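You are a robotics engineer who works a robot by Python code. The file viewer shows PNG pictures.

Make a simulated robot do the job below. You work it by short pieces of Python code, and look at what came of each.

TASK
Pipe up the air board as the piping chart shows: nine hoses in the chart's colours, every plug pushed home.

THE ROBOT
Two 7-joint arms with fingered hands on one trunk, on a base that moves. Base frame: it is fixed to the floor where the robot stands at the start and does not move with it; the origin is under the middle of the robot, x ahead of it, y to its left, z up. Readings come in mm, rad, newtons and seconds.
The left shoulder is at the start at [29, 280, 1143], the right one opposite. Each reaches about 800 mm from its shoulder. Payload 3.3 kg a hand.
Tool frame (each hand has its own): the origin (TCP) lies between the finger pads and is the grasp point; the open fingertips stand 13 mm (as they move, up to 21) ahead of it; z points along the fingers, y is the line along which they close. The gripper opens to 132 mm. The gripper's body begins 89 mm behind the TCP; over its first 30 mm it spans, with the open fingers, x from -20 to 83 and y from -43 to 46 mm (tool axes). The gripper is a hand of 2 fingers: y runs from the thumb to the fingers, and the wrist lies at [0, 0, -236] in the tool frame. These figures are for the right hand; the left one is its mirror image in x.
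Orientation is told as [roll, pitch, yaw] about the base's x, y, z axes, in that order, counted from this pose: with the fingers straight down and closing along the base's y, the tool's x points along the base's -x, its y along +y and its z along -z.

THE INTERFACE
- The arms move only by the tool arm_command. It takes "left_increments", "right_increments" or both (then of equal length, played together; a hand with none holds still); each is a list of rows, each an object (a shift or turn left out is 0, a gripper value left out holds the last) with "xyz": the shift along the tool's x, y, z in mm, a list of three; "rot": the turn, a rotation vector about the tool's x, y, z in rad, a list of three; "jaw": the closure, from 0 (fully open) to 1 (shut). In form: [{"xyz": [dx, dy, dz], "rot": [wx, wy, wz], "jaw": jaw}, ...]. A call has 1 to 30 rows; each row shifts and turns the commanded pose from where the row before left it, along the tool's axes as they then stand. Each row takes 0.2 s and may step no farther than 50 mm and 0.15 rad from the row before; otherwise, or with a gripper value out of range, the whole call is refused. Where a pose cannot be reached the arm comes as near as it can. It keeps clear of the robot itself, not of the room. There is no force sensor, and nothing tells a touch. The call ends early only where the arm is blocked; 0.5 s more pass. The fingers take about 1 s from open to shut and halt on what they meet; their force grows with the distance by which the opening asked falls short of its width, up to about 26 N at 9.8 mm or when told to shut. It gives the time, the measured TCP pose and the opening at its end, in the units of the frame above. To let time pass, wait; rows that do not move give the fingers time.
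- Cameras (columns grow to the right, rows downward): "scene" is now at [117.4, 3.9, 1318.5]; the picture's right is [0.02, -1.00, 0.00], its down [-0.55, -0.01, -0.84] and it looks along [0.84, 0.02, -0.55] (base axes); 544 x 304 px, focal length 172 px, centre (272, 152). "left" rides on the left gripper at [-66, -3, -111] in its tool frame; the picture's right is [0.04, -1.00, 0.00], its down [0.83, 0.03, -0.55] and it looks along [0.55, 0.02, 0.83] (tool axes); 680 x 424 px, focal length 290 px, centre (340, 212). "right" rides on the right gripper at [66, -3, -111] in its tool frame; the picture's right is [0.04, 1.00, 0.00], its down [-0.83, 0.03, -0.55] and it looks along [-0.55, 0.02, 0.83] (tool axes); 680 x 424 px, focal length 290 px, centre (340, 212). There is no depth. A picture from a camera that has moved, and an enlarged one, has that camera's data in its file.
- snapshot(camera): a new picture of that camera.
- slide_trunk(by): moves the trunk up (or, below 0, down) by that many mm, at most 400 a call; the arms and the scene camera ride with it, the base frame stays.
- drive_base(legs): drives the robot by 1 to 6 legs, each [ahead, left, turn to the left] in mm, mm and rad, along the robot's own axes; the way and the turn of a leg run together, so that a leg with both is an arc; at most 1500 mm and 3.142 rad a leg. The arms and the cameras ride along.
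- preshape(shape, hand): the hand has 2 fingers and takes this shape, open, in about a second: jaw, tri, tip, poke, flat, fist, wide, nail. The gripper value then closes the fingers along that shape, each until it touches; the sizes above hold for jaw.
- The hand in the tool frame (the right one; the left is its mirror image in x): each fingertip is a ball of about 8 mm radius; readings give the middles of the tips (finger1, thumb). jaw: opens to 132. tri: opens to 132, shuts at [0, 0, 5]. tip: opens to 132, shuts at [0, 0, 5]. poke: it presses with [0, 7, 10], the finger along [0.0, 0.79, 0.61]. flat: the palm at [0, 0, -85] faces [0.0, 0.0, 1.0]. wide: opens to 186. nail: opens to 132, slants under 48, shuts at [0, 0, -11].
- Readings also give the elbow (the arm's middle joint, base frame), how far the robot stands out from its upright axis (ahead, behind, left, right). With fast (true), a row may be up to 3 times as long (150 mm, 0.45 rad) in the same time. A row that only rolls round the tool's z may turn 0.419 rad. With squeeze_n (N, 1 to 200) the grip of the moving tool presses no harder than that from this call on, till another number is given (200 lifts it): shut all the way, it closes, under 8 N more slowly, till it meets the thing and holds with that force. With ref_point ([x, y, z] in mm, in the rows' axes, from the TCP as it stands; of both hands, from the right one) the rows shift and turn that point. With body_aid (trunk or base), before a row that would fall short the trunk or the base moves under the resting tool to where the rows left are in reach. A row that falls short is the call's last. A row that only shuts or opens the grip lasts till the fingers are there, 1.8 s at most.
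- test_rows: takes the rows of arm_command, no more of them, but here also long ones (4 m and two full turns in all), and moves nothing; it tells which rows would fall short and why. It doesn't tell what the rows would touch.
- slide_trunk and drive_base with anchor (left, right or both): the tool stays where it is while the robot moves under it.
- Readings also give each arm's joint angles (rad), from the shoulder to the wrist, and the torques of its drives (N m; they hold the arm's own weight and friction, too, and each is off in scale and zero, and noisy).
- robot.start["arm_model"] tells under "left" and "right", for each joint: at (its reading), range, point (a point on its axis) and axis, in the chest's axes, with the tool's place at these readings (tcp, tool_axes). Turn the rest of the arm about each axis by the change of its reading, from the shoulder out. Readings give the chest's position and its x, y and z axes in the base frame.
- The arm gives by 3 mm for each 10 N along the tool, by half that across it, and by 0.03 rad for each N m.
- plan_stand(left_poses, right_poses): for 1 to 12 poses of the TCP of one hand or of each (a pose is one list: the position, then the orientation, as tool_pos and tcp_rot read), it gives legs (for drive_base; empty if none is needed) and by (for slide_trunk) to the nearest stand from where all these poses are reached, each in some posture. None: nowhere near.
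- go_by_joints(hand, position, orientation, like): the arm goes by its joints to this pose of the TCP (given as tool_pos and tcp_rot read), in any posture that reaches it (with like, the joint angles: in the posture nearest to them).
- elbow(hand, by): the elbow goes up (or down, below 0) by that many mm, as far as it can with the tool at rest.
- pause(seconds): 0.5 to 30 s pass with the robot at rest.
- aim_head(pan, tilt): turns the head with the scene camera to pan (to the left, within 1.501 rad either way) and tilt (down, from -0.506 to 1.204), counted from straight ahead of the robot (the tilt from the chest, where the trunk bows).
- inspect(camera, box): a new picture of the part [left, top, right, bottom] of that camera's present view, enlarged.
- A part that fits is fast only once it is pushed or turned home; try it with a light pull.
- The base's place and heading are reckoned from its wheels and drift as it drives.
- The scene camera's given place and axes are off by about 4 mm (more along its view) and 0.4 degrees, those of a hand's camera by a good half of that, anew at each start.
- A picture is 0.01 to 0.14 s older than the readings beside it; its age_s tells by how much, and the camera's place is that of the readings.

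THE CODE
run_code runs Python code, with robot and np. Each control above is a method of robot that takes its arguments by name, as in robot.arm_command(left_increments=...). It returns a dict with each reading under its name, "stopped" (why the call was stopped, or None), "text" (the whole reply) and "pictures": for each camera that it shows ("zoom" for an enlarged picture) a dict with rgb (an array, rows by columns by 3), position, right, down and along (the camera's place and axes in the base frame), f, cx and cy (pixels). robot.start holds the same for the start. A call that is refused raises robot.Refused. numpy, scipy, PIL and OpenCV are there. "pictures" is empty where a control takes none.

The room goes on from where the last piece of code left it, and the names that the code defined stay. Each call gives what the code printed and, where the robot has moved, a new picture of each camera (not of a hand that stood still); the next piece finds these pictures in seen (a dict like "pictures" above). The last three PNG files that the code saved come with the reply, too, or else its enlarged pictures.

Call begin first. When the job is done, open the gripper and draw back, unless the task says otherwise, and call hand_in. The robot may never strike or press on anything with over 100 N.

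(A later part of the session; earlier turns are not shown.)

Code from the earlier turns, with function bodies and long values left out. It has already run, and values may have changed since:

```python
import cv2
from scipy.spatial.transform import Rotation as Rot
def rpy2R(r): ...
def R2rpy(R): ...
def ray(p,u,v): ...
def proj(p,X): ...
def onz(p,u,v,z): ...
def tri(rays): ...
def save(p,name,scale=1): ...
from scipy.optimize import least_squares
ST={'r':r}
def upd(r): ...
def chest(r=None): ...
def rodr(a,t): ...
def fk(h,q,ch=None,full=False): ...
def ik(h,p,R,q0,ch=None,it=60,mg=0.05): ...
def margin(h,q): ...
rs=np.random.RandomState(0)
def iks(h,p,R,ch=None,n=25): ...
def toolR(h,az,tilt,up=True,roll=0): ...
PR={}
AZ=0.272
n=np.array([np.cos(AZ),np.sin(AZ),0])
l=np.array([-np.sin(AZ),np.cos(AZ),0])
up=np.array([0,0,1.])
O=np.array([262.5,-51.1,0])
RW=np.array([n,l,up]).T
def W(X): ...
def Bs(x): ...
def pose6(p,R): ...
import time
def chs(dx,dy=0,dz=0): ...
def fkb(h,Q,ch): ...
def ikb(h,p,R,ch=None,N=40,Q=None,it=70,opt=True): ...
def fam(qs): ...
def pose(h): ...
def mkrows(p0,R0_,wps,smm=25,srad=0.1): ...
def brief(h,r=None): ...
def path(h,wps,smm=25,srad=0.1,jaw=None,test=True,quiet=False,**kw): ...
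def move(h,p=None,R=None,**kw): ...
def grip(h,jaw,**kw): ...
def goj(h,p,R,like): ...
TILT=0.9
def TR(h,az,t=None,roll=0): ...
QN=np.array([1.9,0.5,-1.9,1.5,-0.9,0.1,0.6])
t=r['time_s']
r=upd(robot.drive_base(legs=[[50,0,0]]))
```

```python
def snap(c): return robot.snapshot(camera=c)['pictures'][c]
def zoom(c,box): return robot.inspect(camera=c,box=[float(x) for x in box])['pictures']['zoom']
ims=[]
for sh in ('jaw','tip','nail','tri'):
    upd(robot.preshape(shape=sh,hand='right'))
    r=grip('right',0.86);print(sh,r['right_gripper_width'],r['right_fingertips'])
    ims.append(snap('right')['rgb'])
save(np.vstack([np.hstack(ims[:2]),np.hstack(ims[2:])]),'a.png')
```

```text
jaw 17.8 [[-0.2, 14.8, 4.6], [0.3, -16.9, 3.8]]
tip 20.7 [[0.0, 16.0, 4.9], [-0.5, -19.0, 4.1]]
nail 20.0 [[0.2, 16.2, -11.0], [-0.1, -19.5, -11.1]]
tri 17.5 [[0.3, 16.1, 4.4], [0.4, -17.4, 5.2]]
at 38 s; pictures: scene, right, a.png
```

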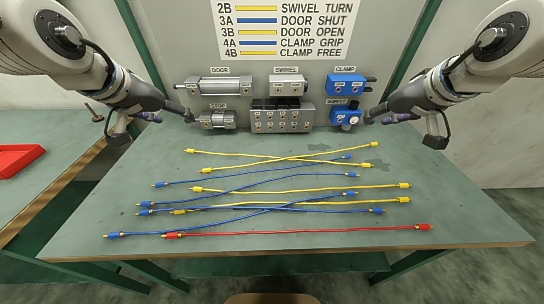

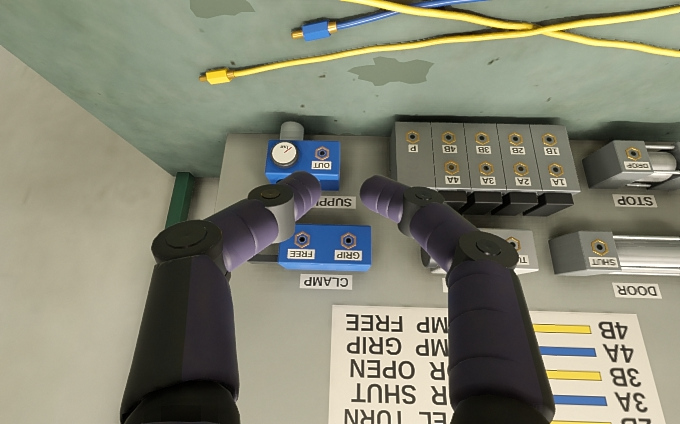

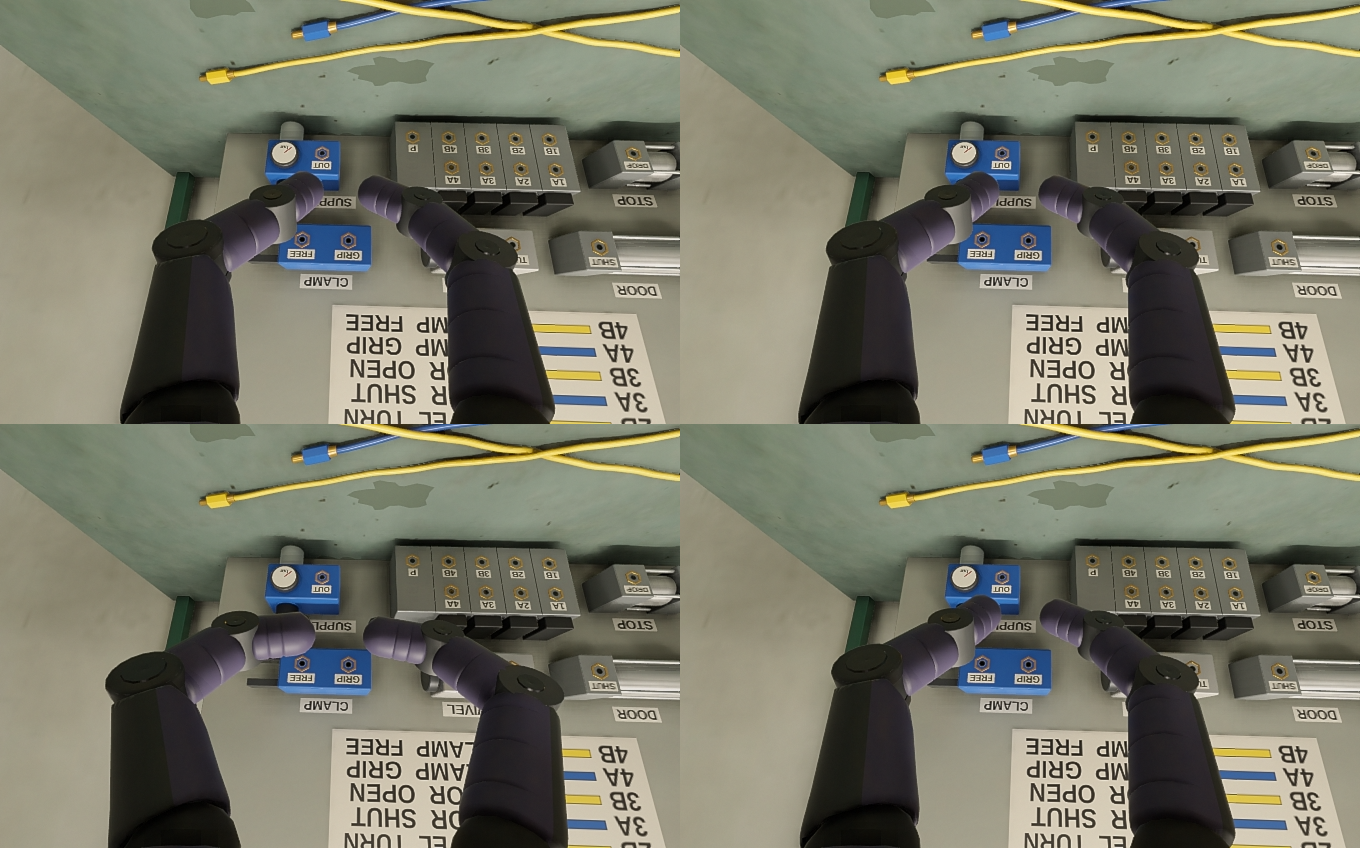

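```python
upd(robot.preshape(shape='jaw',hand='right'));grip('left',0)
move('right',Bs([690,-200,1000]),TR('right',0.2,0.75))
move('left',Bs([690,170,1000]),TR('left',-0.2,0.75))
def zoomat(c,X,half=40,base=None):
    base=base or snap(c);u,v=proj(base,X);H,Wd=base['rgb'].shape[:2];hw=half*Wd/H
    u=np.clip(u,hw,Wd-hw);v=np.clip(v,half,H-half)
    return zoom(c,[u-hw,v-half,u+hw,v+half])
def flip(p): return np.ascontiguousarray(p['rgb'][::-1,::-1])
a=zoomat('right',PR['P'],36);b=zoomat('left',PR['DROP'],36)
print({k:v for k,v in a.items() if k!='rgb'},a['rgb'].shape)
```

```text
right W [ 690.1 -198.7  999.1] rot [-0.002 -0.816  0.47 ] w 132.0 q [ 2.2   0.6  -2.06  2.01 -0.93 -0.38  1.16] t 42.1 
left W [689.9 171.1 999.8] rot [-0.005  0.82  -3.074] w 130.1 q [ 2.2   0.5  -2.04  1.99 -0.96 -0.39  1.24] t 43.7 
{'position': array([ 869.6, -118.6, 1026.2]), 'right': array([-0.475,  0.88 , -0.029]), 'down': array([0.133, 0.105, 0.986]), 'along': array([ 0.87 ,  0.464, -0.166]), 'f': 1709.9, 'cx': 203.7, 'cy': 658.3, 'age_s': 0.04} (424, 680, 3)
at 44 s; pictures: scene, right, left, 049_zoom.png, 051_zoom.png
```

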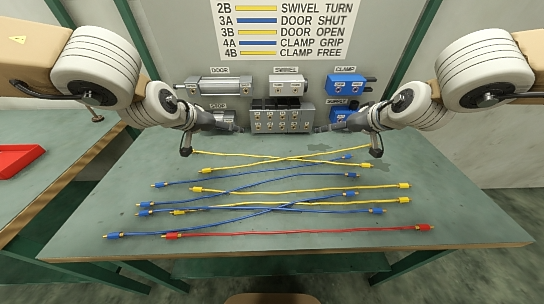

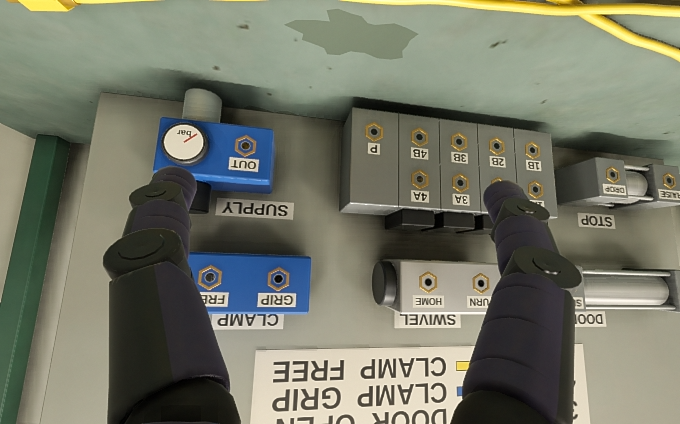

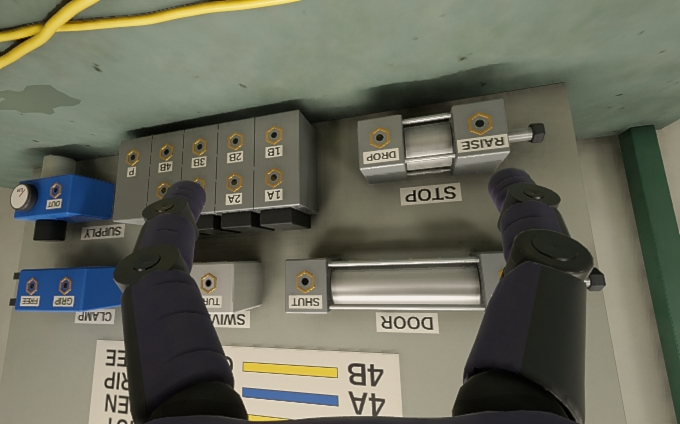

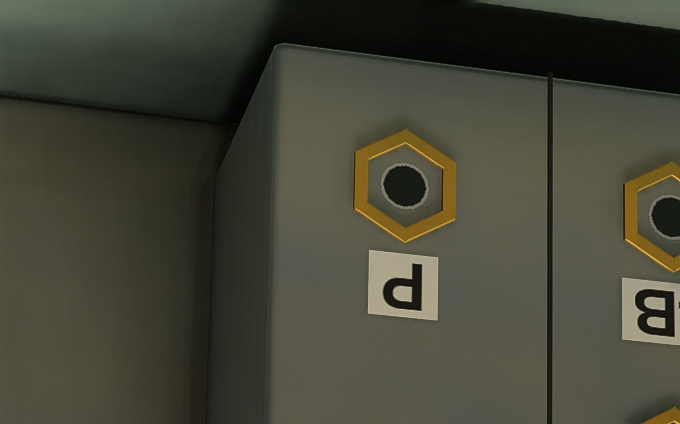

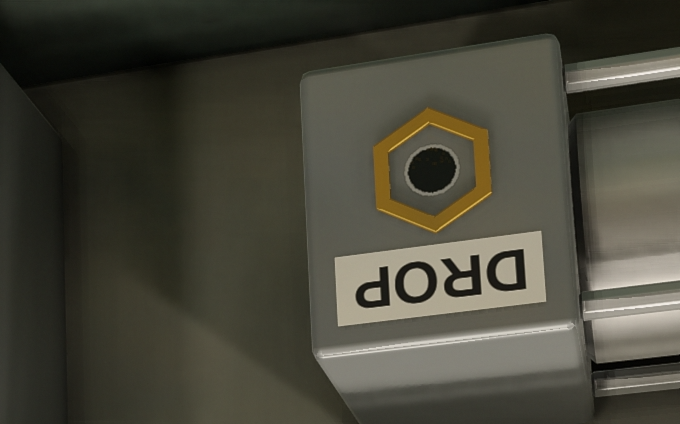

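```python
Rr=seen['right'];Ll=seen['left']
pr=dict(P=(373,131),B4=(420,137),B3=(459,142),B2=(497,146),B1=(533,151),DROP=(613,174),RAISE=(668,181),OUT=(245,146),GRIP=(279,279),FREE=(210,277),TURN=(481,282))
pl=dict(P=(133,157),B4=(167,152),B3=(200,146),B2=(235,141),B1=(274,135),DROP=(379,137),RAISE=(480,124),OUT=(56,190),GRIP=(66,286),FREE=(32,286),TURN=(213,282))
P1={}
for k in pr:
    X,e=tri([ray(Rr,*pr[k]),ray(Ll,*pl[k])]);P1[k]=X;print(k,W(X),round(e[0],1))
def onx(p,u,v,x):
    o,d=ray(p,u,v);return o+d*(x-W(o)[0])/(d@n)
xm=np.mean([W(X)[0] for X in P1.values()])
for k,(p,uv) in dict(A4=(Rr,(420,180)),A3=(Rr,(460,183)),A2=(Ll,(234,183)),A1=(Ll,(274,177)),HOME=(Rr,(428,282)),SHUT=(Ll,(305,281))).items():
    P1[k]=onx(p,*uv,xm);print(k,W(P1[k]))
P1['OPEN']=P1['SHUT']+l*176
def hole(z,X,rmm=4.2,win=9):
    """centre of the dark bore near the projection of X, in picture z"""
    u,v=proj(z,X);s=z['f']/((X-z['position'])@z['along']);g=cv2.GaussianBlur(z['rgb'].astype(np.float32).mean(2),(0,0),1)
    best=None
    w=int(win*s+rmm*s*1.6);x0,y0=max(0,int(u)-w),max(0,int(v)-w);sub=g[y0:int(v)+w,x0:int(u)+w]
    if min(sub.shape)<10: return None
    lo=np.percentile(sub,1)
    for th in (lo+14,lo+22):
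        cs,_=cv2.findContours((sub<th).astype(np.uint8),cv2.RETR_LIST,cv2.CHAIN_APPROX_NONE)
        for c_ in cs:
            A=cv2.contourArea(c_)
            if len(c_)<12 or not 0.3<A/(np.pi*(rmm*s)**2)<1.7: continue
            (cx,cy),(a_,b_),an=cv2.fitEllipse(c_);q=abs(A/(np.pi*a_*b_/4+1e-9)-1)+abs(A/cv2.contourArea(cv2.convexHull(c_))-1)
            if q>0.09 or not 0.75<max(a_,b_)/(2*rmm*s)<1.45: continue
            d=np.hypot(cx+x0-u,cy+y0-v)/s
            if d<win and (best is None or d<best[2]+0.3): best=(cx+x0+0.5,cy+y0+0.5,d,max(a_,b_)/s)
    return best
print(hole(a,P1['P']),hole(b,P1['DROP']))
```

```text
P [ 849.113 -131.711  887.481] 1.6
B4 [846.011 -77.669 888.689] 1.5
B3 [844.099 -29.83  888.645] 0.7
B2 [840.974  17.834 889.492] 1.2
B1 [838.981  66.313 890.299] 0.7
DROP [833.512 178.739 909.823] 0.9
RAISE [831.397 268.568 910.916] 0.6
OUT [ 854.623 -262.76   917.741] 1.2
GRIP [ 853.103 -221.656 1045.569] 1.0
FREE [ 855.394 -283.031 1044.891] 0.9
TURN [ 847.      -7.583 1044.488] 0.4
A4 [844.928 -78.795 937.136]
A3 [844.928 -29.877 936.128]
A2 [844.928  15.768 938.121]
A1 [844.928  63.774 936.043]
HOME [ 844.928  -71.749 1044.774]
SHUT [ 844.928   97.291 1045.611]
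(404.81663513183594, 186.16727447509766, np.float64(1.6479563996010587), np.float64(7.527699383848307)) (432.03052520751953, 170.1673355102539, np.float64(1.5874441400843446), np.float64(7.540210767493807))
at 44 s; pictures: none, as the robot has not moved
```

```python
for k in P1:
    w=W(P1[k]);w[0]=843-0.0435*w[1];P1[k]=Bs(w)
P1['OPEN']=Bs([831,272,1045])
OBS=[];VIEWS=[]
def survey(c,P,maxd=520,half=36,names=None):
    base=snap(c);H,Wd=base['rgb'].shape[:2];out={}
    for k,X in P.items():
        if names and k not in names: continue
        d=X-base['position']
        if d@base['along']<50 or np.linalg.norm(d)>maxd: continue
        u,v=proj(base,X)
        if not(15<u<Wd-15 and 15<v<H-15): continue
        z=zoomat(c,X,half if c!='scene' else 25.4,base);hh=hole(z,X,rmm=3.9,win=10)
        if hh: out[k]=np.array([(hh[0]-z['cx'])/z['f'],(hh[1]-z['cy'])/z['f']])
    cam={k:v for k,v in base.items() if k!='rgb'}
    return cam,out
def addview(c,**kw):
    cam,out=survey(c,P1,**kw);VIEWS.append((c,cam,out));print(c,len(out),list(out))
t0=time.time()
addview('right');addview('left');addview('scene',maxd=900)
print(time.time()-t0)
for (x,y,z,az,t) in [(720,-260,1010,0,0.9),(690,-110,1050,0.1,0.8),(640,-250,1000,0.7,0.8)]:
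    move('right',Bs([x,y,z]),TR('right',az,t));addview('right')
move('right',Bs([620,-260,1050]),TR('right',0))
for (x,y,z,az,t) in [(720,260,1010,0,0.9),(690,110,1050,-0.1,0.8),(640,250,1000,-0.7,0.8)]:
    move('left',Bs([x,y,z]),TR('left',az,t));addview('left')
save(np.zeros((8,8,3),np.uint8),'a.png')
```

```text
right 14 ['P', 'B4', 'B3', 'B2', 'B1', 'DROP', 'OUT', 'GRIP', 'FREE', 'TURN', 'A4', 'A3', 'A1', 'HOME']
left 13 ['P', 'B4', 'B3', 'B2', 'B1', 'DROP', 'RAISE', 'GRIP', 'TURN', 'A4', 'A2', 'A1', 'SHUT']
scene 9 ['P', 'B2', 'B1', 'A4', 'A2', 'A1', 'HOME', 'SHUT', 'OPEN']
48.833298206329346
right W [ 720.4 -259.7 1008. ] rot [ 0.003 -0.67   0.272] w 132.0 q [ 2.22  0.56 -2.06  1.72 -1.06 -0.13  1.14] t 44.7 
right 11 ['P', 'B4', 'B3', 'B2', 'OUT', 'GRIP', 'FREE', 'TURN', 'A4', 'A3', 'A2']
right W [ 690.  -110.5 1050.7] rot [-0.009 -0.772  0.377] w 132.0 q [ 2.3   0.22 -1.93  1.77 -1.14 -0.16  1.45] t 47.1 
right 15 ['P', 'B4', 'B3', 'B2', 'B1', 'DROP', 'RAISE', 'OUT', 'GRIP', 'TURN', 'A4', 'A3', 'A2', 'A1', 'HOME']
right W [ 639.6 -252.3 1000.6] rot [ 0.006 -0.775  0.972] w 132.0 q [ 2.22  1.07 -2.04  2.02 -0.76  0.07  0.33] t 49.0 
right 13 ['P', 'B4', 'B3', 'B2', 'B1', 'OUT', 'GRIP', 'TURN', 'A4', 'A3', 'A2', 'A1', 'HOME']
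right W [ 618.7 -258.7 1049.6] rot [ 0.003 -0.668  0.273] w 132.0 q [ 2.46  0.69 -1.99  2.17 -1.24 -0.05  1.44] t 51.0 
left W [ 720.1  258.  1010.6] rot [ 0.002  0.666 -2.871] w 130.1 q [ 2.24  0.55 -2.08  1.72 -1.04 -0.11  1.15] t 52.2 
left 10 ['B3', 'B2', 'B1', 'DROP', 'RAISE', 'TURN', 'A3', 'A2', 'A1', 'OPEN']
left W [ 691.1  112.1 1050.7] rot [-0.003  0.772 -2.973] w 130.1 q [ 2.28  0.22 -1.93  1.76 -1.15 -0.17  1.44] t 54.5 
left 16 ['P', 'B4', 'B3', 'B2', 'B1', 'DROP', 'RAISE', 'OUT', 'GRIP', 'FREE', 'TURN', 'A4', 'A3', 'A2', 'A1', 'SHUT']
left W [640.4 247.  996. ] rot [-0.007  0.779  2.712] w 130.1 q [ 2.22  1.06 -2.07  2.04 -0.72  0.03  0.34] t 56.5 
left 12 ['B3', 'B2', 'B1', 'DROP', 'RAISE', 'TURN', 'A4', 'A3', 'A2', 'A1', 'HOME', 'SHUT']
at 57 s; pictures: scene, right, left, a.png
```

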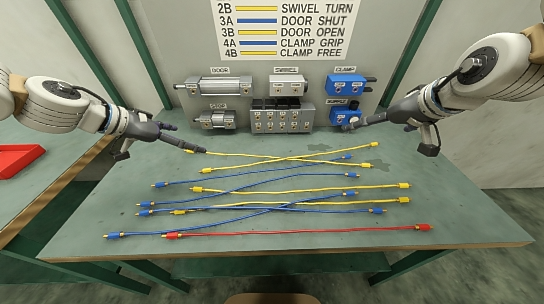

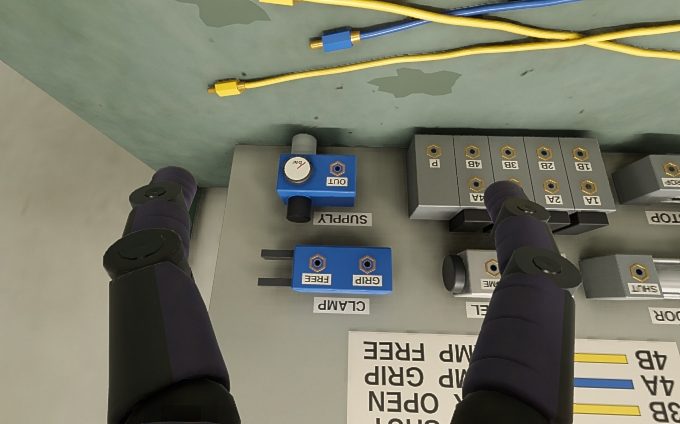

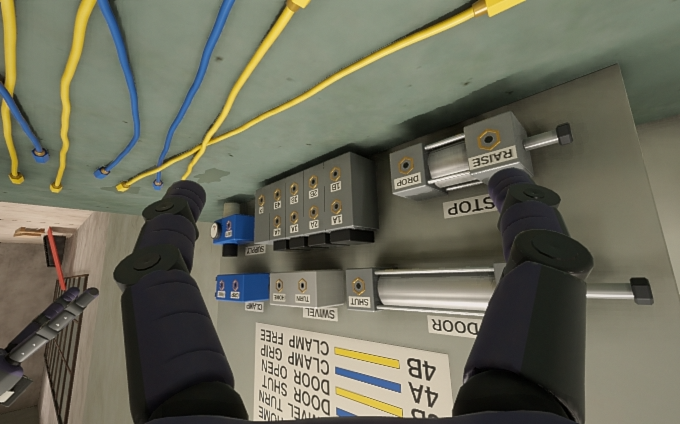

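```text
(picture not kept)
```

```python
names=list(P1);cams=['left','right','scene']
def camRt(cam):
    R=np.array([cam['right'],cam['down'],cam['along']],float).T;U,_,Vt=np.linalg.svd(R);return U@Vt,np.array(cam['position'],float)
def corr(R,t,d): return R@Rot.from_rotvec(d[3:6]).as_matrix(),t+R@d[:3]
def res(x,detail=False):
    Pp=x[:54].reshape(18,3);M=x[54:72].reshape(3,6);V=x[72:].reshape(-1,6);out=[]
    for i,(c,cam,ob) in enumerate(VIEWS):
        R,t=camRt(cam);R,t=corr(R,t,M[cams.index(c)]);R,t=corr(R,t,V[i])
        for k,uv in ob.items():
            d=(Pp[names.index(k)]-t)@R;e=(d[:2]/d[2]-uv)/(0.0005 if c!='scene' else 0.001);out+=list(e)
            if detail and np.abs(e).max()>3: print(i,c,k,e)
    out+=list((M/np.array([[2.5]*3+[.004]*3]*2+[[5]*3+[.007]*3])).ravel())+list((V/np.array([0.5]*3+[.002]*3)).ravel())
    return np.array(out)
x0=np.r_[np.array([P1[k] for k in names]).ravel(),np.zeros(18+6*len(VIEWS))]
so=least_squares(res,x0,loss='soft_l1',x_scale='jac');print(so.cost,len(so.fun));res(so.x,True)
P2={k:so.x[3*i:3*i+3] for i,k in enumerate(names)}
for k in names: print(k,W(P2[k]).round(1))
print(so.x[54:72].reshape(3,6)*[1,1,1,1000,1000,1000]);print(so.x[72:].reshape(-1,6)*[1,1,1,1000,1000,1000])
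A=np.array([W(P2[k]) for k in names]);co=np.linalg.lstsq(np.c_[np.ones(18),A[:,1],A[:,2]-950],A[:,0],rcond=None)[0];print(co,A[:,0]-np.c_[np.ones(18),A[:,1],A[:,2]-950]@co)
```

```text
13.62158274906174 298
P [ 846.5 -131.3  889.3]
B4 [844.7 -79.4 889.4]
B3 [843.1 -31.4 889.4]
B2 [841.3  16.5 889.4]
B1 [839.6  64.5 889.4]
DROP [835.5 178.4 909.5]
RAISE [832.3 268.3 909.5]
OUT [ 851.1 -261.2  919.3]
GRIP [ 849.6 -221.3 1045.3]
FREE [ 851.6 -281.3 1045.2]
TURN [ 842.3  -11.6 1045.4]
A4 [844.7 -79.4 937.4]
A3 [843.1 -31.4 937.4]
A2 [841.3  16.5 937.4]
A1 [839.6  64.5 937.4]
HOME [ 844.4  -71.5 1045.3]
SHUT [ 838.3   98.4 1045.4]
OPEN [ 831.7  278.2 1045.5]
[[-0.782 -0.076 -0.714  1.913 -1.665  0.635]
 [ 0.347 -0.115  0.913 -3.237 -3.439 -2.749]
 [-5.208  2.234  4.14  -3.443 -2.059 -3.975]]
[[ 0.833  0.152  0.404 -0.287  0.455 -1.302]
 [ 0.178  0.043 -0.61   0.093 -0.125 -0.748]
 [-0.036  0.02   0.032 -0.254 -0.162 -0.285]
 [-0.85  -1.019 -0.051  0.664 -1.321  0.548]
 [ 0.297  0.129 -0.212 -0.377  1.324 -0.025]
 [-0.273  0.185 -0.033 -0.634 -1.309  0.022]
 [ 0.107 -0.41  -0.297  0.395  0.157  0.686]
 [-0.844  0.125  1.225  0.011 -0.342 -0.428]
 [ 0.132  0.158  0.159 -0.059 -0.076  0.661]]
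[841.836  -0.036  -0.001] [-0.03   0.017  0.043 -0.054 -0.018 -0.024 -0.008 -0.093 -0.022 -0.094  0.097  0.057  0.093  0.037  0.025  0.069  0.062 -0.155]
at 57 s; pictures: none, as the robot has not moved
```

```python
MC={c:so.x[54:72].reshape(3,6)[i].copy() for i,c in enumerate(cams)}
def setframe(az,o):
    global AZ,n,l,O,RW
    AZ=az;n=np.array([np.cos(AZ),np.sin(AZ),0]);l=np.array([-np.sin(AZ),np.cos(AZ),0]);O=np.array([o[0],o[1],0.]);RW=np.array([n,l,up]).T
setframe(AZ+0.036,P2['B3'])
for k in names: print(k,W(P2[k]).round(1),end='; ')
PW={k:np.array([0,y,z]) for k,(y,z) in dict(P=(-100,889.4),B4=(-48,889.4),B3=(0,889.4),B2=(48,889.4),B1=(96,889.4),A4=(-48,937.4),A3=(0,937.4),A2=(48,937.4),A1=(96,937.4),DROP=(210,909.4),RAISE=(300,909.4),OUT=(-230,919.4),GRIP=(-190,1045.4),FREE=(-250,1045.4),TURN=(20,1045.4),HOME=(-40,1045.4),SHUT=(130,1045.4),OPEN=(310,1045.4)).items()}
def fix(p,c):
    R,t=corr(*camRt(p),MC[c]);q=dict(p);q.update(position=t,right=R[:,0],down=R[:,1],along=R[:,2],cam=c);return q
def snap(c): return fix(robot.snapshot(camera=c)['pictures'][c],c)
def zoom(c,box): return fix(robot.inspect(camera=c,box=[float(x) for x in box])['pictures']['zoom'],c)
def robW():
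    x,y,h=ST['r']['robot x, y, heading'];return np.r_[W([x,y,0])[:2],h-AZ]
print('\nrobot',robW())
sc=snap('scene');Y4L=onz(sc,191,151,860);print(W(Y4L))
move('left',Bs([-90,300,960]),TR('left',0,1.2))
a=zoomat('left',Y4L,50)
move('left',Bs([-170,220,900]),TR('left',0.3,0.95))
b=zoomat('left',Y4L,70)
```

```text
P [  -0.1 -100.   889.3]; B4 [ -0.  -48.  889.4]; B3 [  0.    0.  889.4]; B2 [ -0.1  48.  889.4]; B1 [ -0.   96.  889.4]; DROP [  0.  210.  909.5]; RAISE [  0.1 299.9 909.5]; OUT [  -0.3 -229.9  919.3]; GRIP [  -0.3 -190.  1045.3]; FREE [  -0.4 -250.  1045.2]; TURN [  -0.1   19.9 1045.4]; A4 [ -0.1 -48.  937.4]; A3 [  0.   -0.  937.4]; A2 [ -0.   47.9 937.4]; A1 [ -0.   96.  937.4]; HOME [  -0.1  -40.1 1045.3]; SHUT [  -0.1  129.9 1045.4]; OPEN [  -0.2  309.8 1045.5]; 
robot [-692.177   58.029   -0.038]
[-97.556 345.936 860.   ]
left W [-90.9 302.5 961.3] rot [ 0.002  0.367 -2.834] w 130.1 q [ 2.07  0.33 -2.11  1.14 -1.14  0.28  0.88] t 59.0 
left W [-168.2  219.1  900. ] rot [-0.002  0.629 -2.536] w 130.1 q [ 2.    0.14 -2.07  1.74 -1.28 -0.29  1.91] t 60.7
at 61 s; pictures: scene, left, 208_zoom.png, 211_zoom.png
```

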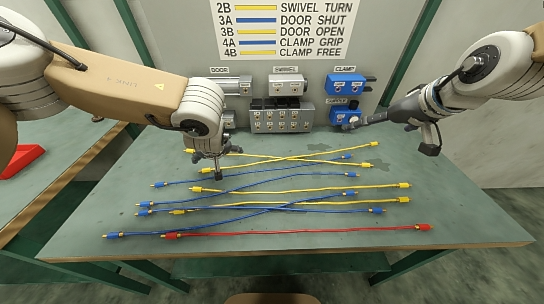

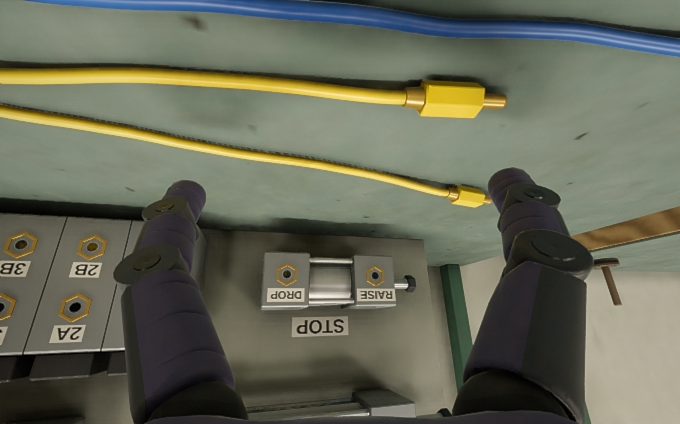

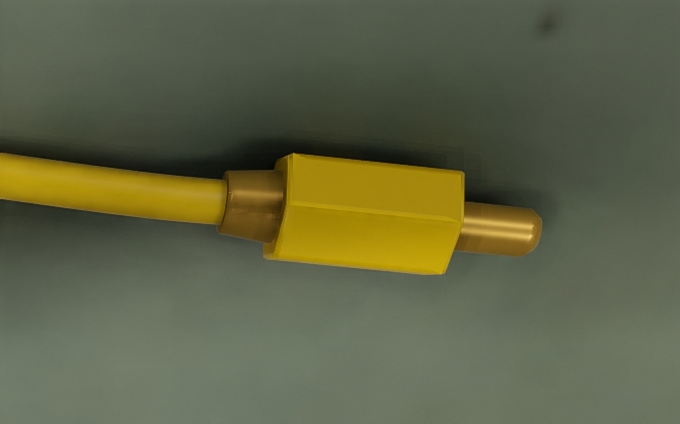

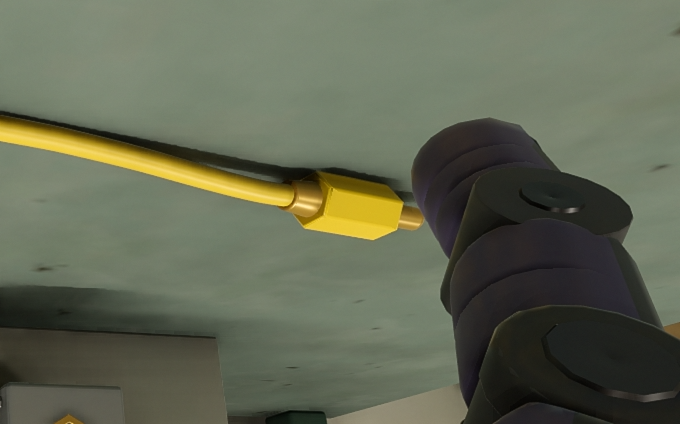

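```python
for s_,t_ in [((293,153),(333,188)),((463,171),(403,201)),((285,204),(324,217)),((462,223),(398,228)),((270,258),(303,228)),((444,275),(374,239)),((222,202),(292,196))]:
    X,e=tri([ray(a,*s_),ray(b,*t_)]);print(W(X).round(1),round(e[0],2))
c=zoom('left',[385,55,525,142])
```

```text
[-105.1  338.5  857. ] 0.14
[-101.2  364.1  856.7] 0.08
[-101.4  337.   863.9] 0.23
[-97.2 363.8 863.3] 0.43
[-93.6 335.7 864.2] 0.42
[-89.1 362.7 863.5] 0.19
[-99.5 328.9 858. ] 0.8
at 61 s; pictures: 213_zoom.png
```

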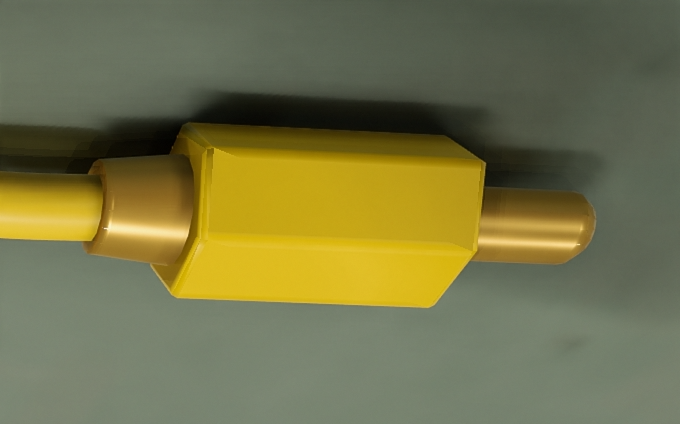

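```python
from scipy.optimize import minimize
DIM=dict(hr=8.0,L=28.,sr=3.4,sl=14.,fr0=5.5,fr1=4.5,fl=10.)
def axR(yaw,pitch,roll=0): return Rot.from_euler('ZYX',[AZ+yaw,-pitch,roll]).as_matrix()   # columns: axis, left, up
def parts(D=None):
    D=D or DIM
    def ring(x,r_,N): t=np.arange(N)*2*np.pi/N;return np.c_[np.full(N,x),r_*np.cos(t),r_*np.sin(t)]
    h=D['L']/2
    return [np.r_[ring(-h,D['hr'],6),ring(h,D['hr'],6)],
            np.r_[ring(h,D['sr'],16),ring(h+D['sl']-2.5,D['sr'],16),ring(h+D['sl']-0.8,D['sr']*0.75,16),ring(h+D['sl'],D['sr']*0.4,16)],
            np.r_[ring(-h,D['fr0'],16),ring(-h-D['fl'],D['fr1'],16)]]
PARTS=parts()
def cmask(p,col):
    im=cv2.GaussianBlur(p['rgb'],(0,0),0.7).astype(np.float32);R,G,B=im[...,0],im[...,1],im[...,2];S=R+G+B+12
    sg=lambda x:1/(1+np.exp(-np.clip(x,-20,20)))
    warm=sg(((R-B)/S-0.16)/0.015)*sg((G/(R+1)-0.5)/0.03)
    brass=warm*(sg((0.83-G/(R+1))/0.02) if col!='y' else 1)
    body={'y':warm,'b':sg(((B-R)/S-0.17)/0.02)*sg(((G-R)/S-0.02)/0.012),'r':sg(((R-G)/S-0.24)/0.02)}[col]
    fing=sg(((np.minimum(R,B)-G)/S+0.002)/0.006)*sg((B/(R+1)-0.8)/0.05)   # purple fingers: unknown
    fing=np.maximum(fing,sg((110-S)/10))
    out=[]
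    for m in (body,brass):
        m2=np.maximum(m,0.75*np.maximum(body,brass))
        out.append(((2*m2-1)*(1-fing*(1-m2))).astype(np.float32))
    return out
def hulls(p,C,Rm,PT=None):
    out=[]
    for pts in (PT or PARTS):
        uv=proj(p,C+pts@Rm.T)-0.5;out.append(cv2.convexHull(np.round(uv*16).astype(np.int32)))
    return out
def score(p,M,C,Rm,PT=None):
    hs=hulls(p,C,Rm,PT);al=np.vstack([h_[:,0] for h_ in hs])/16;H,Wd=M[0].shape
    x0,y0=np.maximum(al.min(0).astype(int)-2,0);x1,y1=np.minimum(al.max(0).astype(int)+3,[Wd,H])
    if x1<=x0+1 or y1<=y0+1: return 0
    ms=[]
    for grp in (hs[:1],hs[1:]):
        m=np.zeros((y1-y0,x1-x0),np.uint8)
        for h_ in grp: cv2.fillConvexPoly(m,h_-np.array([x0,y0],np.int32)*16,255,cv2.LINE_AA,4)
        ms.append(m.astype(np.float32)/255)
    a0=M[0][y0:y1,x0:x1];a1=M[1][y0:y1,x0:x1];both=np.minimum(ms[0],ms[1])
    s=((ms[0]-both)*a0).sum()+((ms[1]-both)*a1).sum()+(both*np.maximum(a0,a1)).sum()
    return s*(((C-p['position'])@p['along'])/p['f'])**2 if False else s/p['_s2']
def fitplug(views,col,x0,sig,prior=None,iters=22,pop=70):
    """x = W position of body centre, yaw, pitch, roll; sig 0 = fixed; cross-entropy search"""
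    Ms=[cmask(p,col) for p in views];x=np.array(x0,float);sig=np.array(sig,float);fr=sig>0
    for p in views: p['_s2']=(p['f']/((Bs(x[:3])-p['position'])@p['along']))**2
    def f(x,MM):
        v=sum(score(p,M,Bs(x[:3]),axR(*x[3:])) for p,M in zip(views,MM))
        return v-(prior(x) if prior else 0)
    Cv=np.diag(sig[fr]**2)
    for it in range(iters):
        X=np.tile(x,(pop,1));X[1:,fr]+=rs.multivariate_normal(np.zeros(fr.sum()),Cv,pop-1)
        v=np.array([f(y,Ms) for y in X]);el=X[np.argsort(-v)[:pop//6]];d=el[:,fr]-x[fr];Cv=0.45*Cv+0.55*(d.T@d)/len(el);x=el.mean(0)
    sc_=np.array([1,1,1,.05,.05,.2])[fr]
    def g(y): z=x.copy();z[fr]+=y*sc_;return -f(z,Ms)
    o=minimize(g,np.zeros(fr.sum()),method='Nelder-Mead',options=dict(initial_simplex=np.vstack([np.zeros(fr.sum()),0.4*np.eye(fr.sum())]),xatol=0.02,fatol=0.05,maxfev=400))
    x[fr]+=o.x*sc_
    return x,[round(float(score(p,M,Bs(x[:3]),axR(*x[3:])))) for p,M in zip(views,Ms)]
def overlay(p,x,marks=()):
    im=p['rgb'].copy()
    if x is not None:
        for h_ in hulls(p,Bs(x[:3]),axR(*x[3:])): cv2.polylines(im,[h_],True,(255,255,255),1,cv2.LINE_AA,4)
    for X in marks:
        u,v=proj(p,X);cv2.drawMarker(im,(int(u),int(v)),(0,255,0),cv2.MARKER_CROSS,12,1)
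    return np.ascontiguousarray(im[::-1,::-1]) if p['cam']!='scene' else im
def show(ims,name='a.png',scale=1):
    H=max(i.shape[0] for i in ims);save(np.hstack([np.pad(i,((0,H-i.shape[0]),(0,0),(0,0))) for i in ims]),name,scale)
t0=time.time()
xa,s_=fitplug([a,b],'y',[-95,350,857,1.42,0,0],[2,2,1,.05,.03,.1]);print(xa,s_,time.time()-t0)
xc0=W(onz(c,325,215,856.7));xc,s_=fitplug([c],'y',[*xc0,1.6,0,0],[2,2,0,.1,0,0]);print(xc,s_)
Ma,Mb,Mc=[cmask(p,'y') for p in (a,b,c)];keys=list(DIM)
def g(y):
    PT=parts({k:DIM[k]+y[i] for i,k in enumerate(keys)});x1=xa+y[7:13]*[1,1,1,.05,.05,.1];x2=xc+y[13:19]*[1,1,0,.05,.05,.1];x2[2]=x1[2]
    return -(score(a,Ma,Bs(x1[:3]),axR(*x1[3:]),PT)+score(b,Mb,Bs(x1[:3]),axR(*x1[3:]),PT)+score(c,Mc,Bs(x2[:3]),axR(*x2[3:]),PT))
o=minimize(g,np.zeros(19),method='Powell',options=dict(maxfev=4000));print({k:round(DIM[k]+o.x[i],2) for i,k in enumerate(keys)},o.x[7:])
show([overlay(a,xa),overlay(c,xc)])
```

```text
[-95.259 349.565 856.511   1.434   0.032  -0.052] [666, 539] 3.1330292224884033
[-193.512  265.451  856.7      1.717    0.       0.   ] [659]
{'hr': np.float64(8.22), 'L': np.float64(27.77), 'sr': np.float64(3.33), 'sl': np.float64(14.6), 'fr0': np.float64(4.21), 'fr1': np.float64(2.91), 'fl': np.float64(91.2)} [ 0.009 -0.19  -0.06  -0.064  0.192  0.403  0.053  0.877  0.    -0.069 -0.08   0.624]
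at 61 s; pictures: a.png
```

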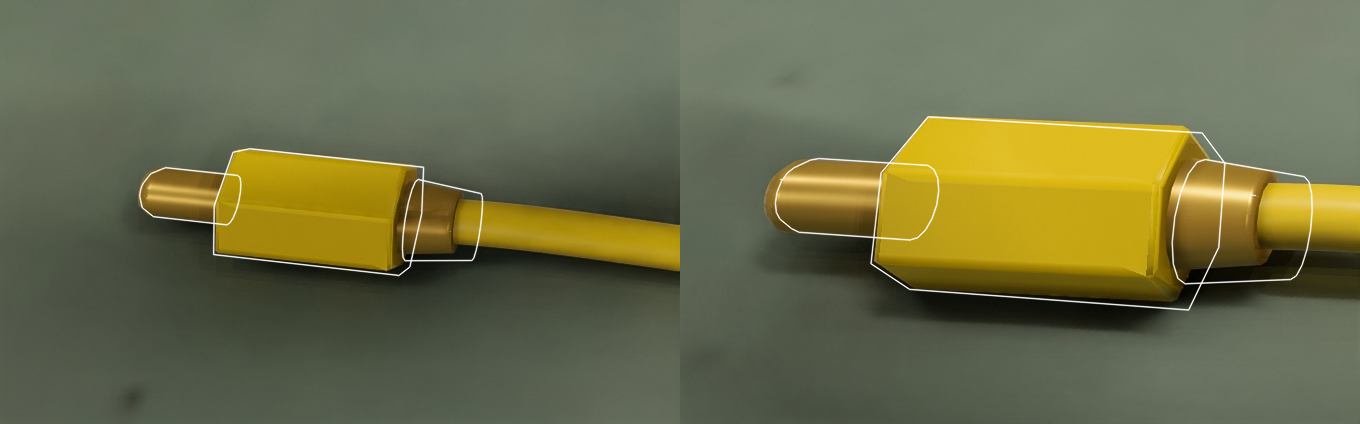

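```python
def cmask(p,col):
    im=cv2.GaussianBlur(p['rgb'],(0,0),0.7).astype(np.float32);R,G,B=im[...,0],im[...,1],im[...,2];S=R+G+B+12
    sg=lambda x:1/(1+np.exp(-np.clip(x,-20,20)))
    warm=sg(((R-B)/S-0.15)/0.015)*sg((G/(R+1)-0.5)/0.03)*sg((0.93-G/(R+1))/0.012)
    brass=warm*(sg((0.83-G/(R+1))/0.02) if col!='y' else 1)
    body={'y':warm*sg(((G-B)/S-0.24)/0.03),'b':sg(((B-R)/S-0.17)/0.02)*sg(((G-R)/S-0.02)/0.012),'r':sg(((R-G)/S-0.24)/0.02)}[col]
    fing=sg(((np.minimum(R,B)-G)/S+0.002)/0.005)*sg((B/(R+1)-0.8)/0.05)
    out=[]
    for m in (body,brass):
        m2=np.maximum(m,0.6*np.maximum(body,brass))
        out.append(((2*m2-1)*(1-fing*(1-m2))).astype(np.float32))
    return out
DIM.update(fl=8,L=27,sl=14.5,fr0=5.3,fr1=4.4);PARTS=parts()
xa,s_=fitplug([a,b],'y',[-95,350,857,1.42,0,0],[2,2,1,.05,.03,.1]);print(xa,s_)
xc,s_=fitplug([c],'y',[*xc0[:2],xa[2],1.7,0,0],[2,2,0,.1,0.02,0]);print(xc,s_)
Ma,Mb,Mc=[cmask(p,'y') for p in (a,b,c)];keys=['hr','L','sr','sl']
def g(y):
    PT=parts({**DIM,**{k:DIM[k]+y[i] for i,k in enumerate(keys)}});x1=xa+y[4:10]*[1,1,1,.05,.05,.1];x2=xc+y[10:16]*[1,1,0,.05,.05,.1];x2[2]=x1[2]
    return -(score(a,Ma,Bs(x1[:3]),axR(*x1[3:]),PT)+score(b,Mb,Bs(x1[:3]),axR(*x1[3:]),PT)+score(c,Mc,Bs(x2[:3]),axR(*x2[3:]),PT))
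o=minimize(g,np.zeros(16),method='Powell',options=dict(maxfev=4000));print({k:round(DIM[k]+o.x[i],2) for i,k in enumerate(keys)},o.x[4:])
show([overlay(a,xa),overlay(c,xc)])
```

```text
[-95.197 349.947 856.668   1.427   0.013  -0.014] [629, 468]
[-193.291  266.073  856.668    1.747    0.015    0.   ] [608]
{'hr': np.float64(7.92), 'L': np.float64(26.69), 'sr': np.float64(3.32), 'sl': np.float64(14.81)} [-0.008  0.    -0.003 -0.001 -0.    -0.121 -0.01  -0.001  0.    -0.001 -0.023  0.168]
at 61 s; pictures: a.png
```

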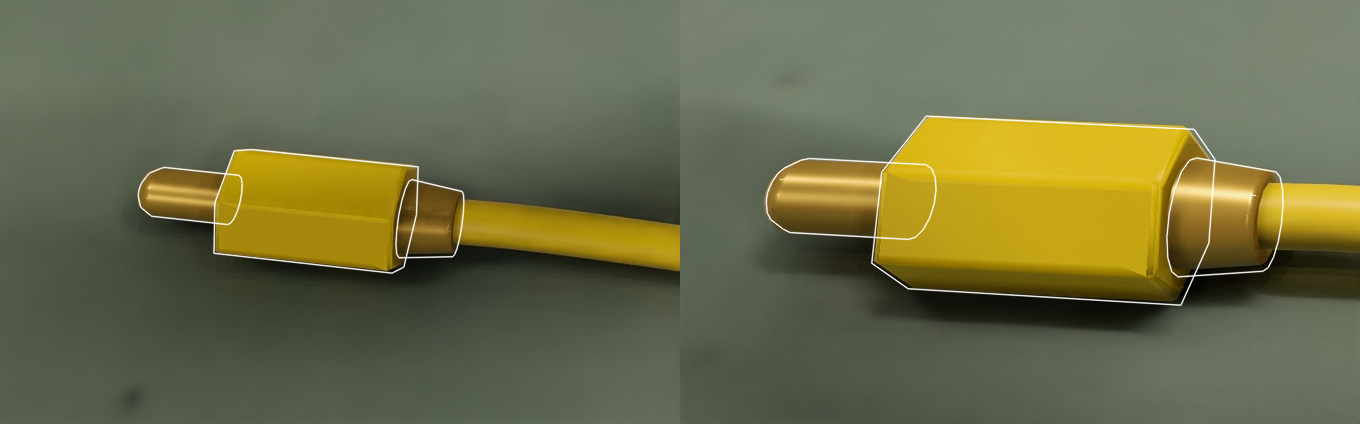

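```python
DIM.update(hr=7.9,L=26.7,sr=3.3,sl=14.8);PARTS=parts();ZT=849.7;ZP=856.7
def RB():
    x,y,h=ST['r']['robot x, y, heading'];return np.array([x,y,0.]),Rot.from_euler('z',h).as_matrix()
def rob(x):
    o,R=RB();return o+R@np.array(x,float)
def home(h,**kw):
    s=1 if h=='left' else -1;p,R=pose(h);t=rob([450,s*300,1080]);wps=[]
    if p[2]<1000: wps.append((np.r_[p[:2],1000],R))
    return path(h,wps+[(t,TR(h,-s*0.2))],smm=35,srad=0.13,**kw)
home('left');home('right')
def topview(name='a.png',box=(-430,30,-480,560),k=1.3,zs=None):
    """head camera mosaics warped onto the bench top; board at the top"""
    base=snap('scene');x0,x1,y0,y1=box;xs=x1-np.arange(int((x1-x0)*k))/k;ys=y1-np.arange(int((y1-y0)*k))/k
    G=np.stack([*np.meshgrid(xs,ys,indexing='ij'),np.full((len(xs),len(ys)),ZP-2)],-1).reshape(-1,3);X=Bs(G)
    out=np.zeros((len(xs),len(ys),3),np.uint8);uv=proj(base,X);u0,v0=np.maximum(uv.min(0),0);u1,v1=np.minimum(uv.max(0),[544,304])
    nu=int(np.ceil((u1-u0)/220));w=(u1-u0)/nu+2;hh=w*304/544;nv=int(np.ceil((v1-v0)/hh))
    for i in range(nu):
        for j in range(nv):
            a_=min(u0+i*(w-2),544-w);b_=min(v0+j*(hh-1),304-hh);z=zoom('scene',[a_,b_,a_+w,b_+hh]);q=(proj(z,X)-0.5).astype(np.float32).reshape(len(xs),len(ys),2)
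            im=cv2.remap(z['rgb'],q[...,0],q[...,1],cv2.INTER_LINEAR);ok=(q[...,0]>=0)&(q[...,0]<=543)&(q[...,1]>=0)&(q[...,1]<=303);out[ok]=im[ok]
    for x in range(-400,int(x1)+1,100):
        if x>x0: v=int((x1-x)*k);cv2.line(out,(0,v),(12,v),(255,255,255),1);cv2.putText(out,str(x),(14,v+4),0,0.4,(255,255,255),1)
    for y in range(-600,700,100):
        if y0<y<y1:
            u=int((y1-y)*k);cv2.putText(out,str(y),(u-12,out.shape[0]-5),0,0.4,(255,255,255),1)
            for x in range(-400,int(x1)+1,100): cv2.drawMarker(out,(u,int((x1-x)*k)),(255,255,255),cv2.MARKER_CROSS,5,1)
    save(out,name);ST['tv']=(x1,y1,k);return out
def tv(u,v): x1,y1,k=ST['tv'];return np.array([x1-v/k,y1-u/k])
topview();
```

```text
left W [-233.9  343.4 1079.9] rot [ 0.005  0.667 -3.03 ] w 130.1 q [ 2.62  0.93 -2.04  2.19 -1.21  0.1   1.1 ] t 63.5 
right W [-252.9 -259.2 1081.8] rot [ 0.    -0.678  0.515] w 132.0 q [ 2.58  0.98 -1.99  2.17 -1.2   0.1   0.98] t 64.4
at 64 s; pictures: scene, right, left, a.png
```

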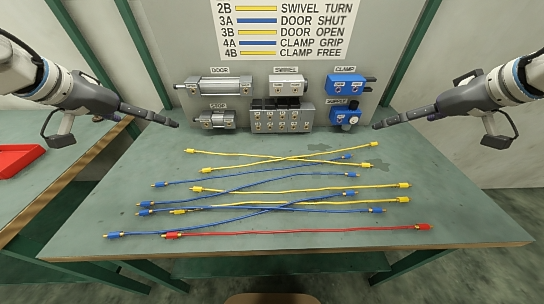

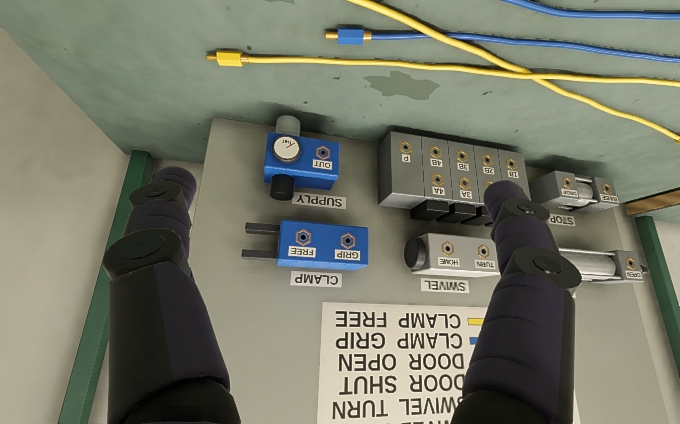

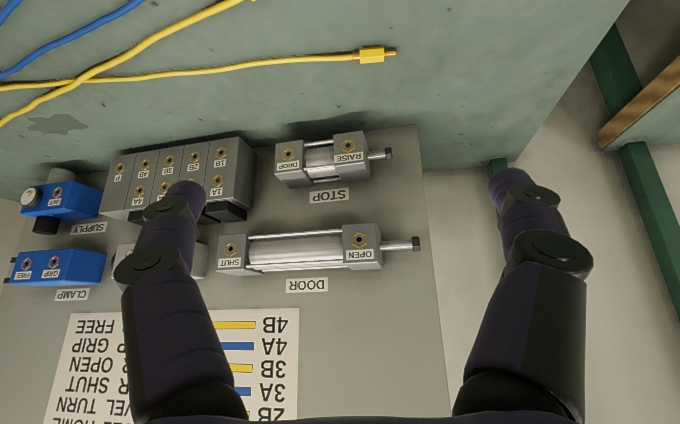

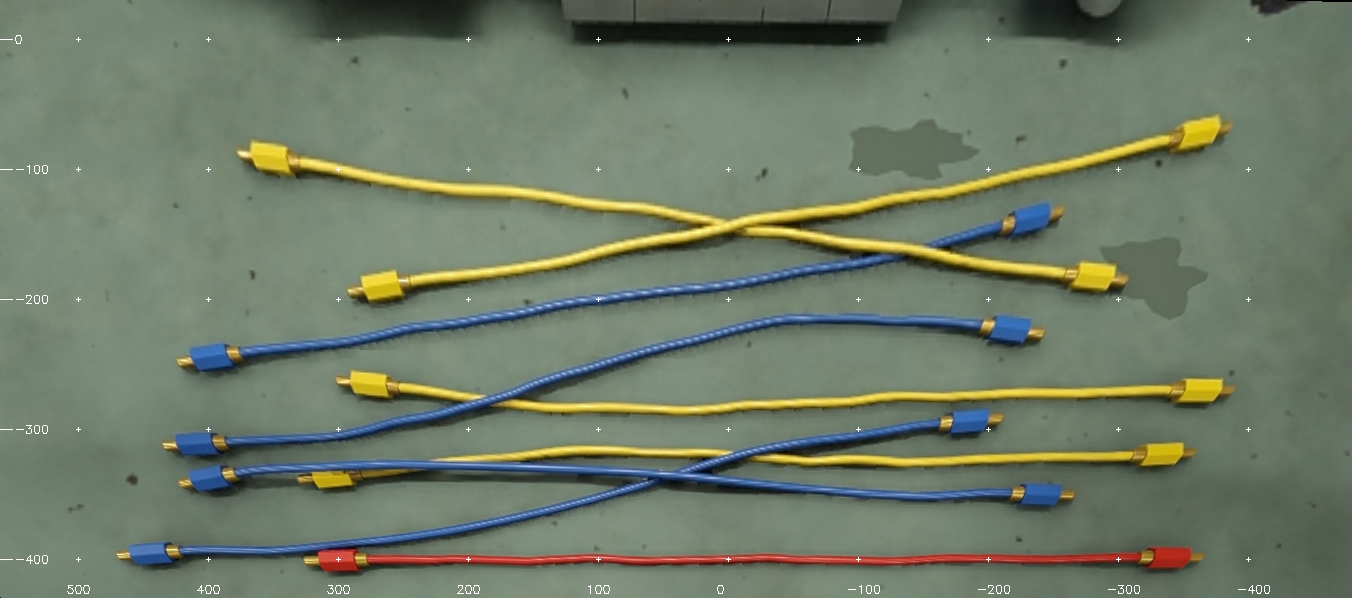

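```python
FREEP=set(PW)
def reg(cs=('scene',),nmax=5,win=14):
    obs=[]
    for c in cs:
        base=snap(c);H,Wd=base['rgb'].shape[:2];cand=[]
        for k in FREEP:
            X=Bs(PW[k]);d=X-base['position'];u,v=proj(base,X)
            if d@base['along']>50 and 15<u<Wd-15 and 15<v<H-15 and d@n/np.linalg.norm(d)>0.45: cand.append(k)
        cand.sort(key=lambda k:PW[k][1]);got=0
        order=[cand[i] for i in dict.fromkeys([0,len(cand)-1,len(cand)//2,len(cand)//4,3*len(cand)//4]+list(range(len(cand))))] if cand else []
        for k in order[:nmax+4]:
            z=zoomat(c,Bs(PW[k]),36 if c!='scene' else 25.4,base);hh=hole(z,Bs(PW[k]),3.9,win)
            if hh: obs.append((c,k,ray(z,*hh[:2])));got+=1
            if got>=nmax:break
    def f(x):
        Rz=Rot.from_euler('z',x[2]).as_matrix();out=[]
        for c,k,(o,d) in obs: out+=list(np.cross(Bs(Rz@PW[k]+[x[0],x[1],0])-o,d)/(1.2 if c=='scene' else 0.6))
        return np.r_[out,x[0]/6,x[1]/8,x[2]/0.012]
    s_=least_squares(f,np.zeros(3),loss='soft_l1');x=s_.x
    setframe(AZ+x[2],Bs([x[0],x[1],0]));print('reg',len(obs),x,'max res',np.abs(s_.fun[:-3]).max().round(1) if obs else None,'robot',robW())
def stand(y,x=-692,hd=0,doreg=('scene',),**kw):
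    o,R=RB();d=R.T@(Bs([x,y,0])-o);dh=AZ+hd-ST['r']['robot x, y, heading'][2]
    legs=[[float(d[0]),float(d[1]),0]]
    if abs(dh)>0.012: legs.append([0,0,float(dh)])
    r=upd(robot.drive_base(legs=legs,**kw));print('stand',robW(),r['stopped'])
    if doreg: reg(doreg)
def blank(): save(np.zeros((2,2,3),np.uint8),'z.png')
stand(366,doreg=('scene','right'));blank()
```

```text
stand [-689.144  368.731    0.002] None
reg 10 [ 1.132  7.13  -0.001] max res 0.8 robot [-690.473  361.225    0.003]
at 67 s; pictures: scene, right, left
```

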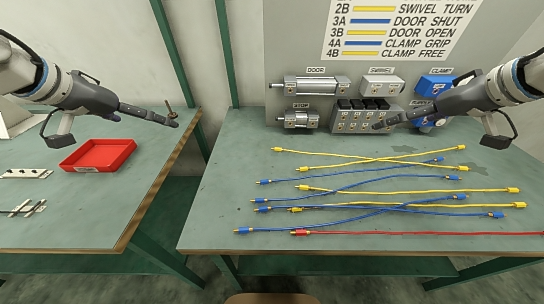

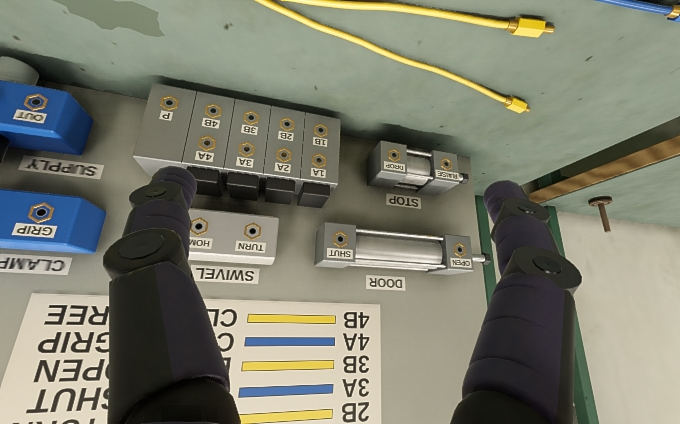

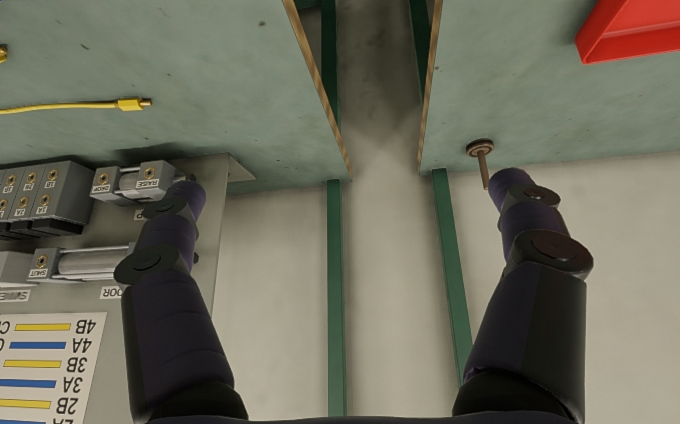

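```python
CP=np.array([0,-0.7,4.5])
def J(w): return float(np.clip(1-w/131.5,0,1))
def reach(h,p,R,ch=None):
    q=ikb(h,p,R,ch=ch,Q=ST['r'][h+'_joint angles'],it=50);return (round(margin(h,q[0]),2),q[0].round(2)) if q else None
def trow(h,wps):
    p0,R0_=pose(h);return robot.test_rows(**{h+'_increments':mkrows(p0,R0_,wps,150,0.4)})['text']
PK={}
def lookplug(h,col,x0,sig=(4,4,0,.1,0,0),half=62):
    z=zoomat(h,Bs(x0[:3]),half);x,s_=fitplug([z],col,x0,sig);print('plug',x,s_);return x,z
def hover(h,col,xy,yaw,hz=55,w=36,tilt=None,z=None,sig=(4,4,0,.1,0,0)):
    R=TR(h,yaw,tilt);C=Bs([*xy,z or ZP]);p=C+up*hz-R@CP;p0,R0_=pose(h)
    wps=[(np.r_[p[:2],max(p[2]+40,min(p0[2],1000))],R),(p,R)]
    print(reach(h,C-R@CP,R))
    path(h,wps,smm=35,srad=0.13,jaw=J(w))
    x,zz=lookplug(h,col,[*xy,z or ZP,yaw,0,0],sig);PK.update(h=h,col=col,x=x,tilt=tilt,z=zz)
    show([overlay(zz,x)]);return x
hover('right','y',(-193,266),1.747)
```

```text
(0.52, array([ 1.71,  0.31, -2.05,  1.01, -0.72,  0.83, -0.72]))
right W [-195.   262.6  914.1] rot [ 0.003 -0.672  2.053] w 35.0 q [ 1.89  0.36 -2.16  1.18 -0.57  0.89 -0.52] t 70.3 
plug [-192.78   261.347  856.7      1.751    0.       0.   ] [471]
at 70 s; pictures: scene, right, a.png
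```

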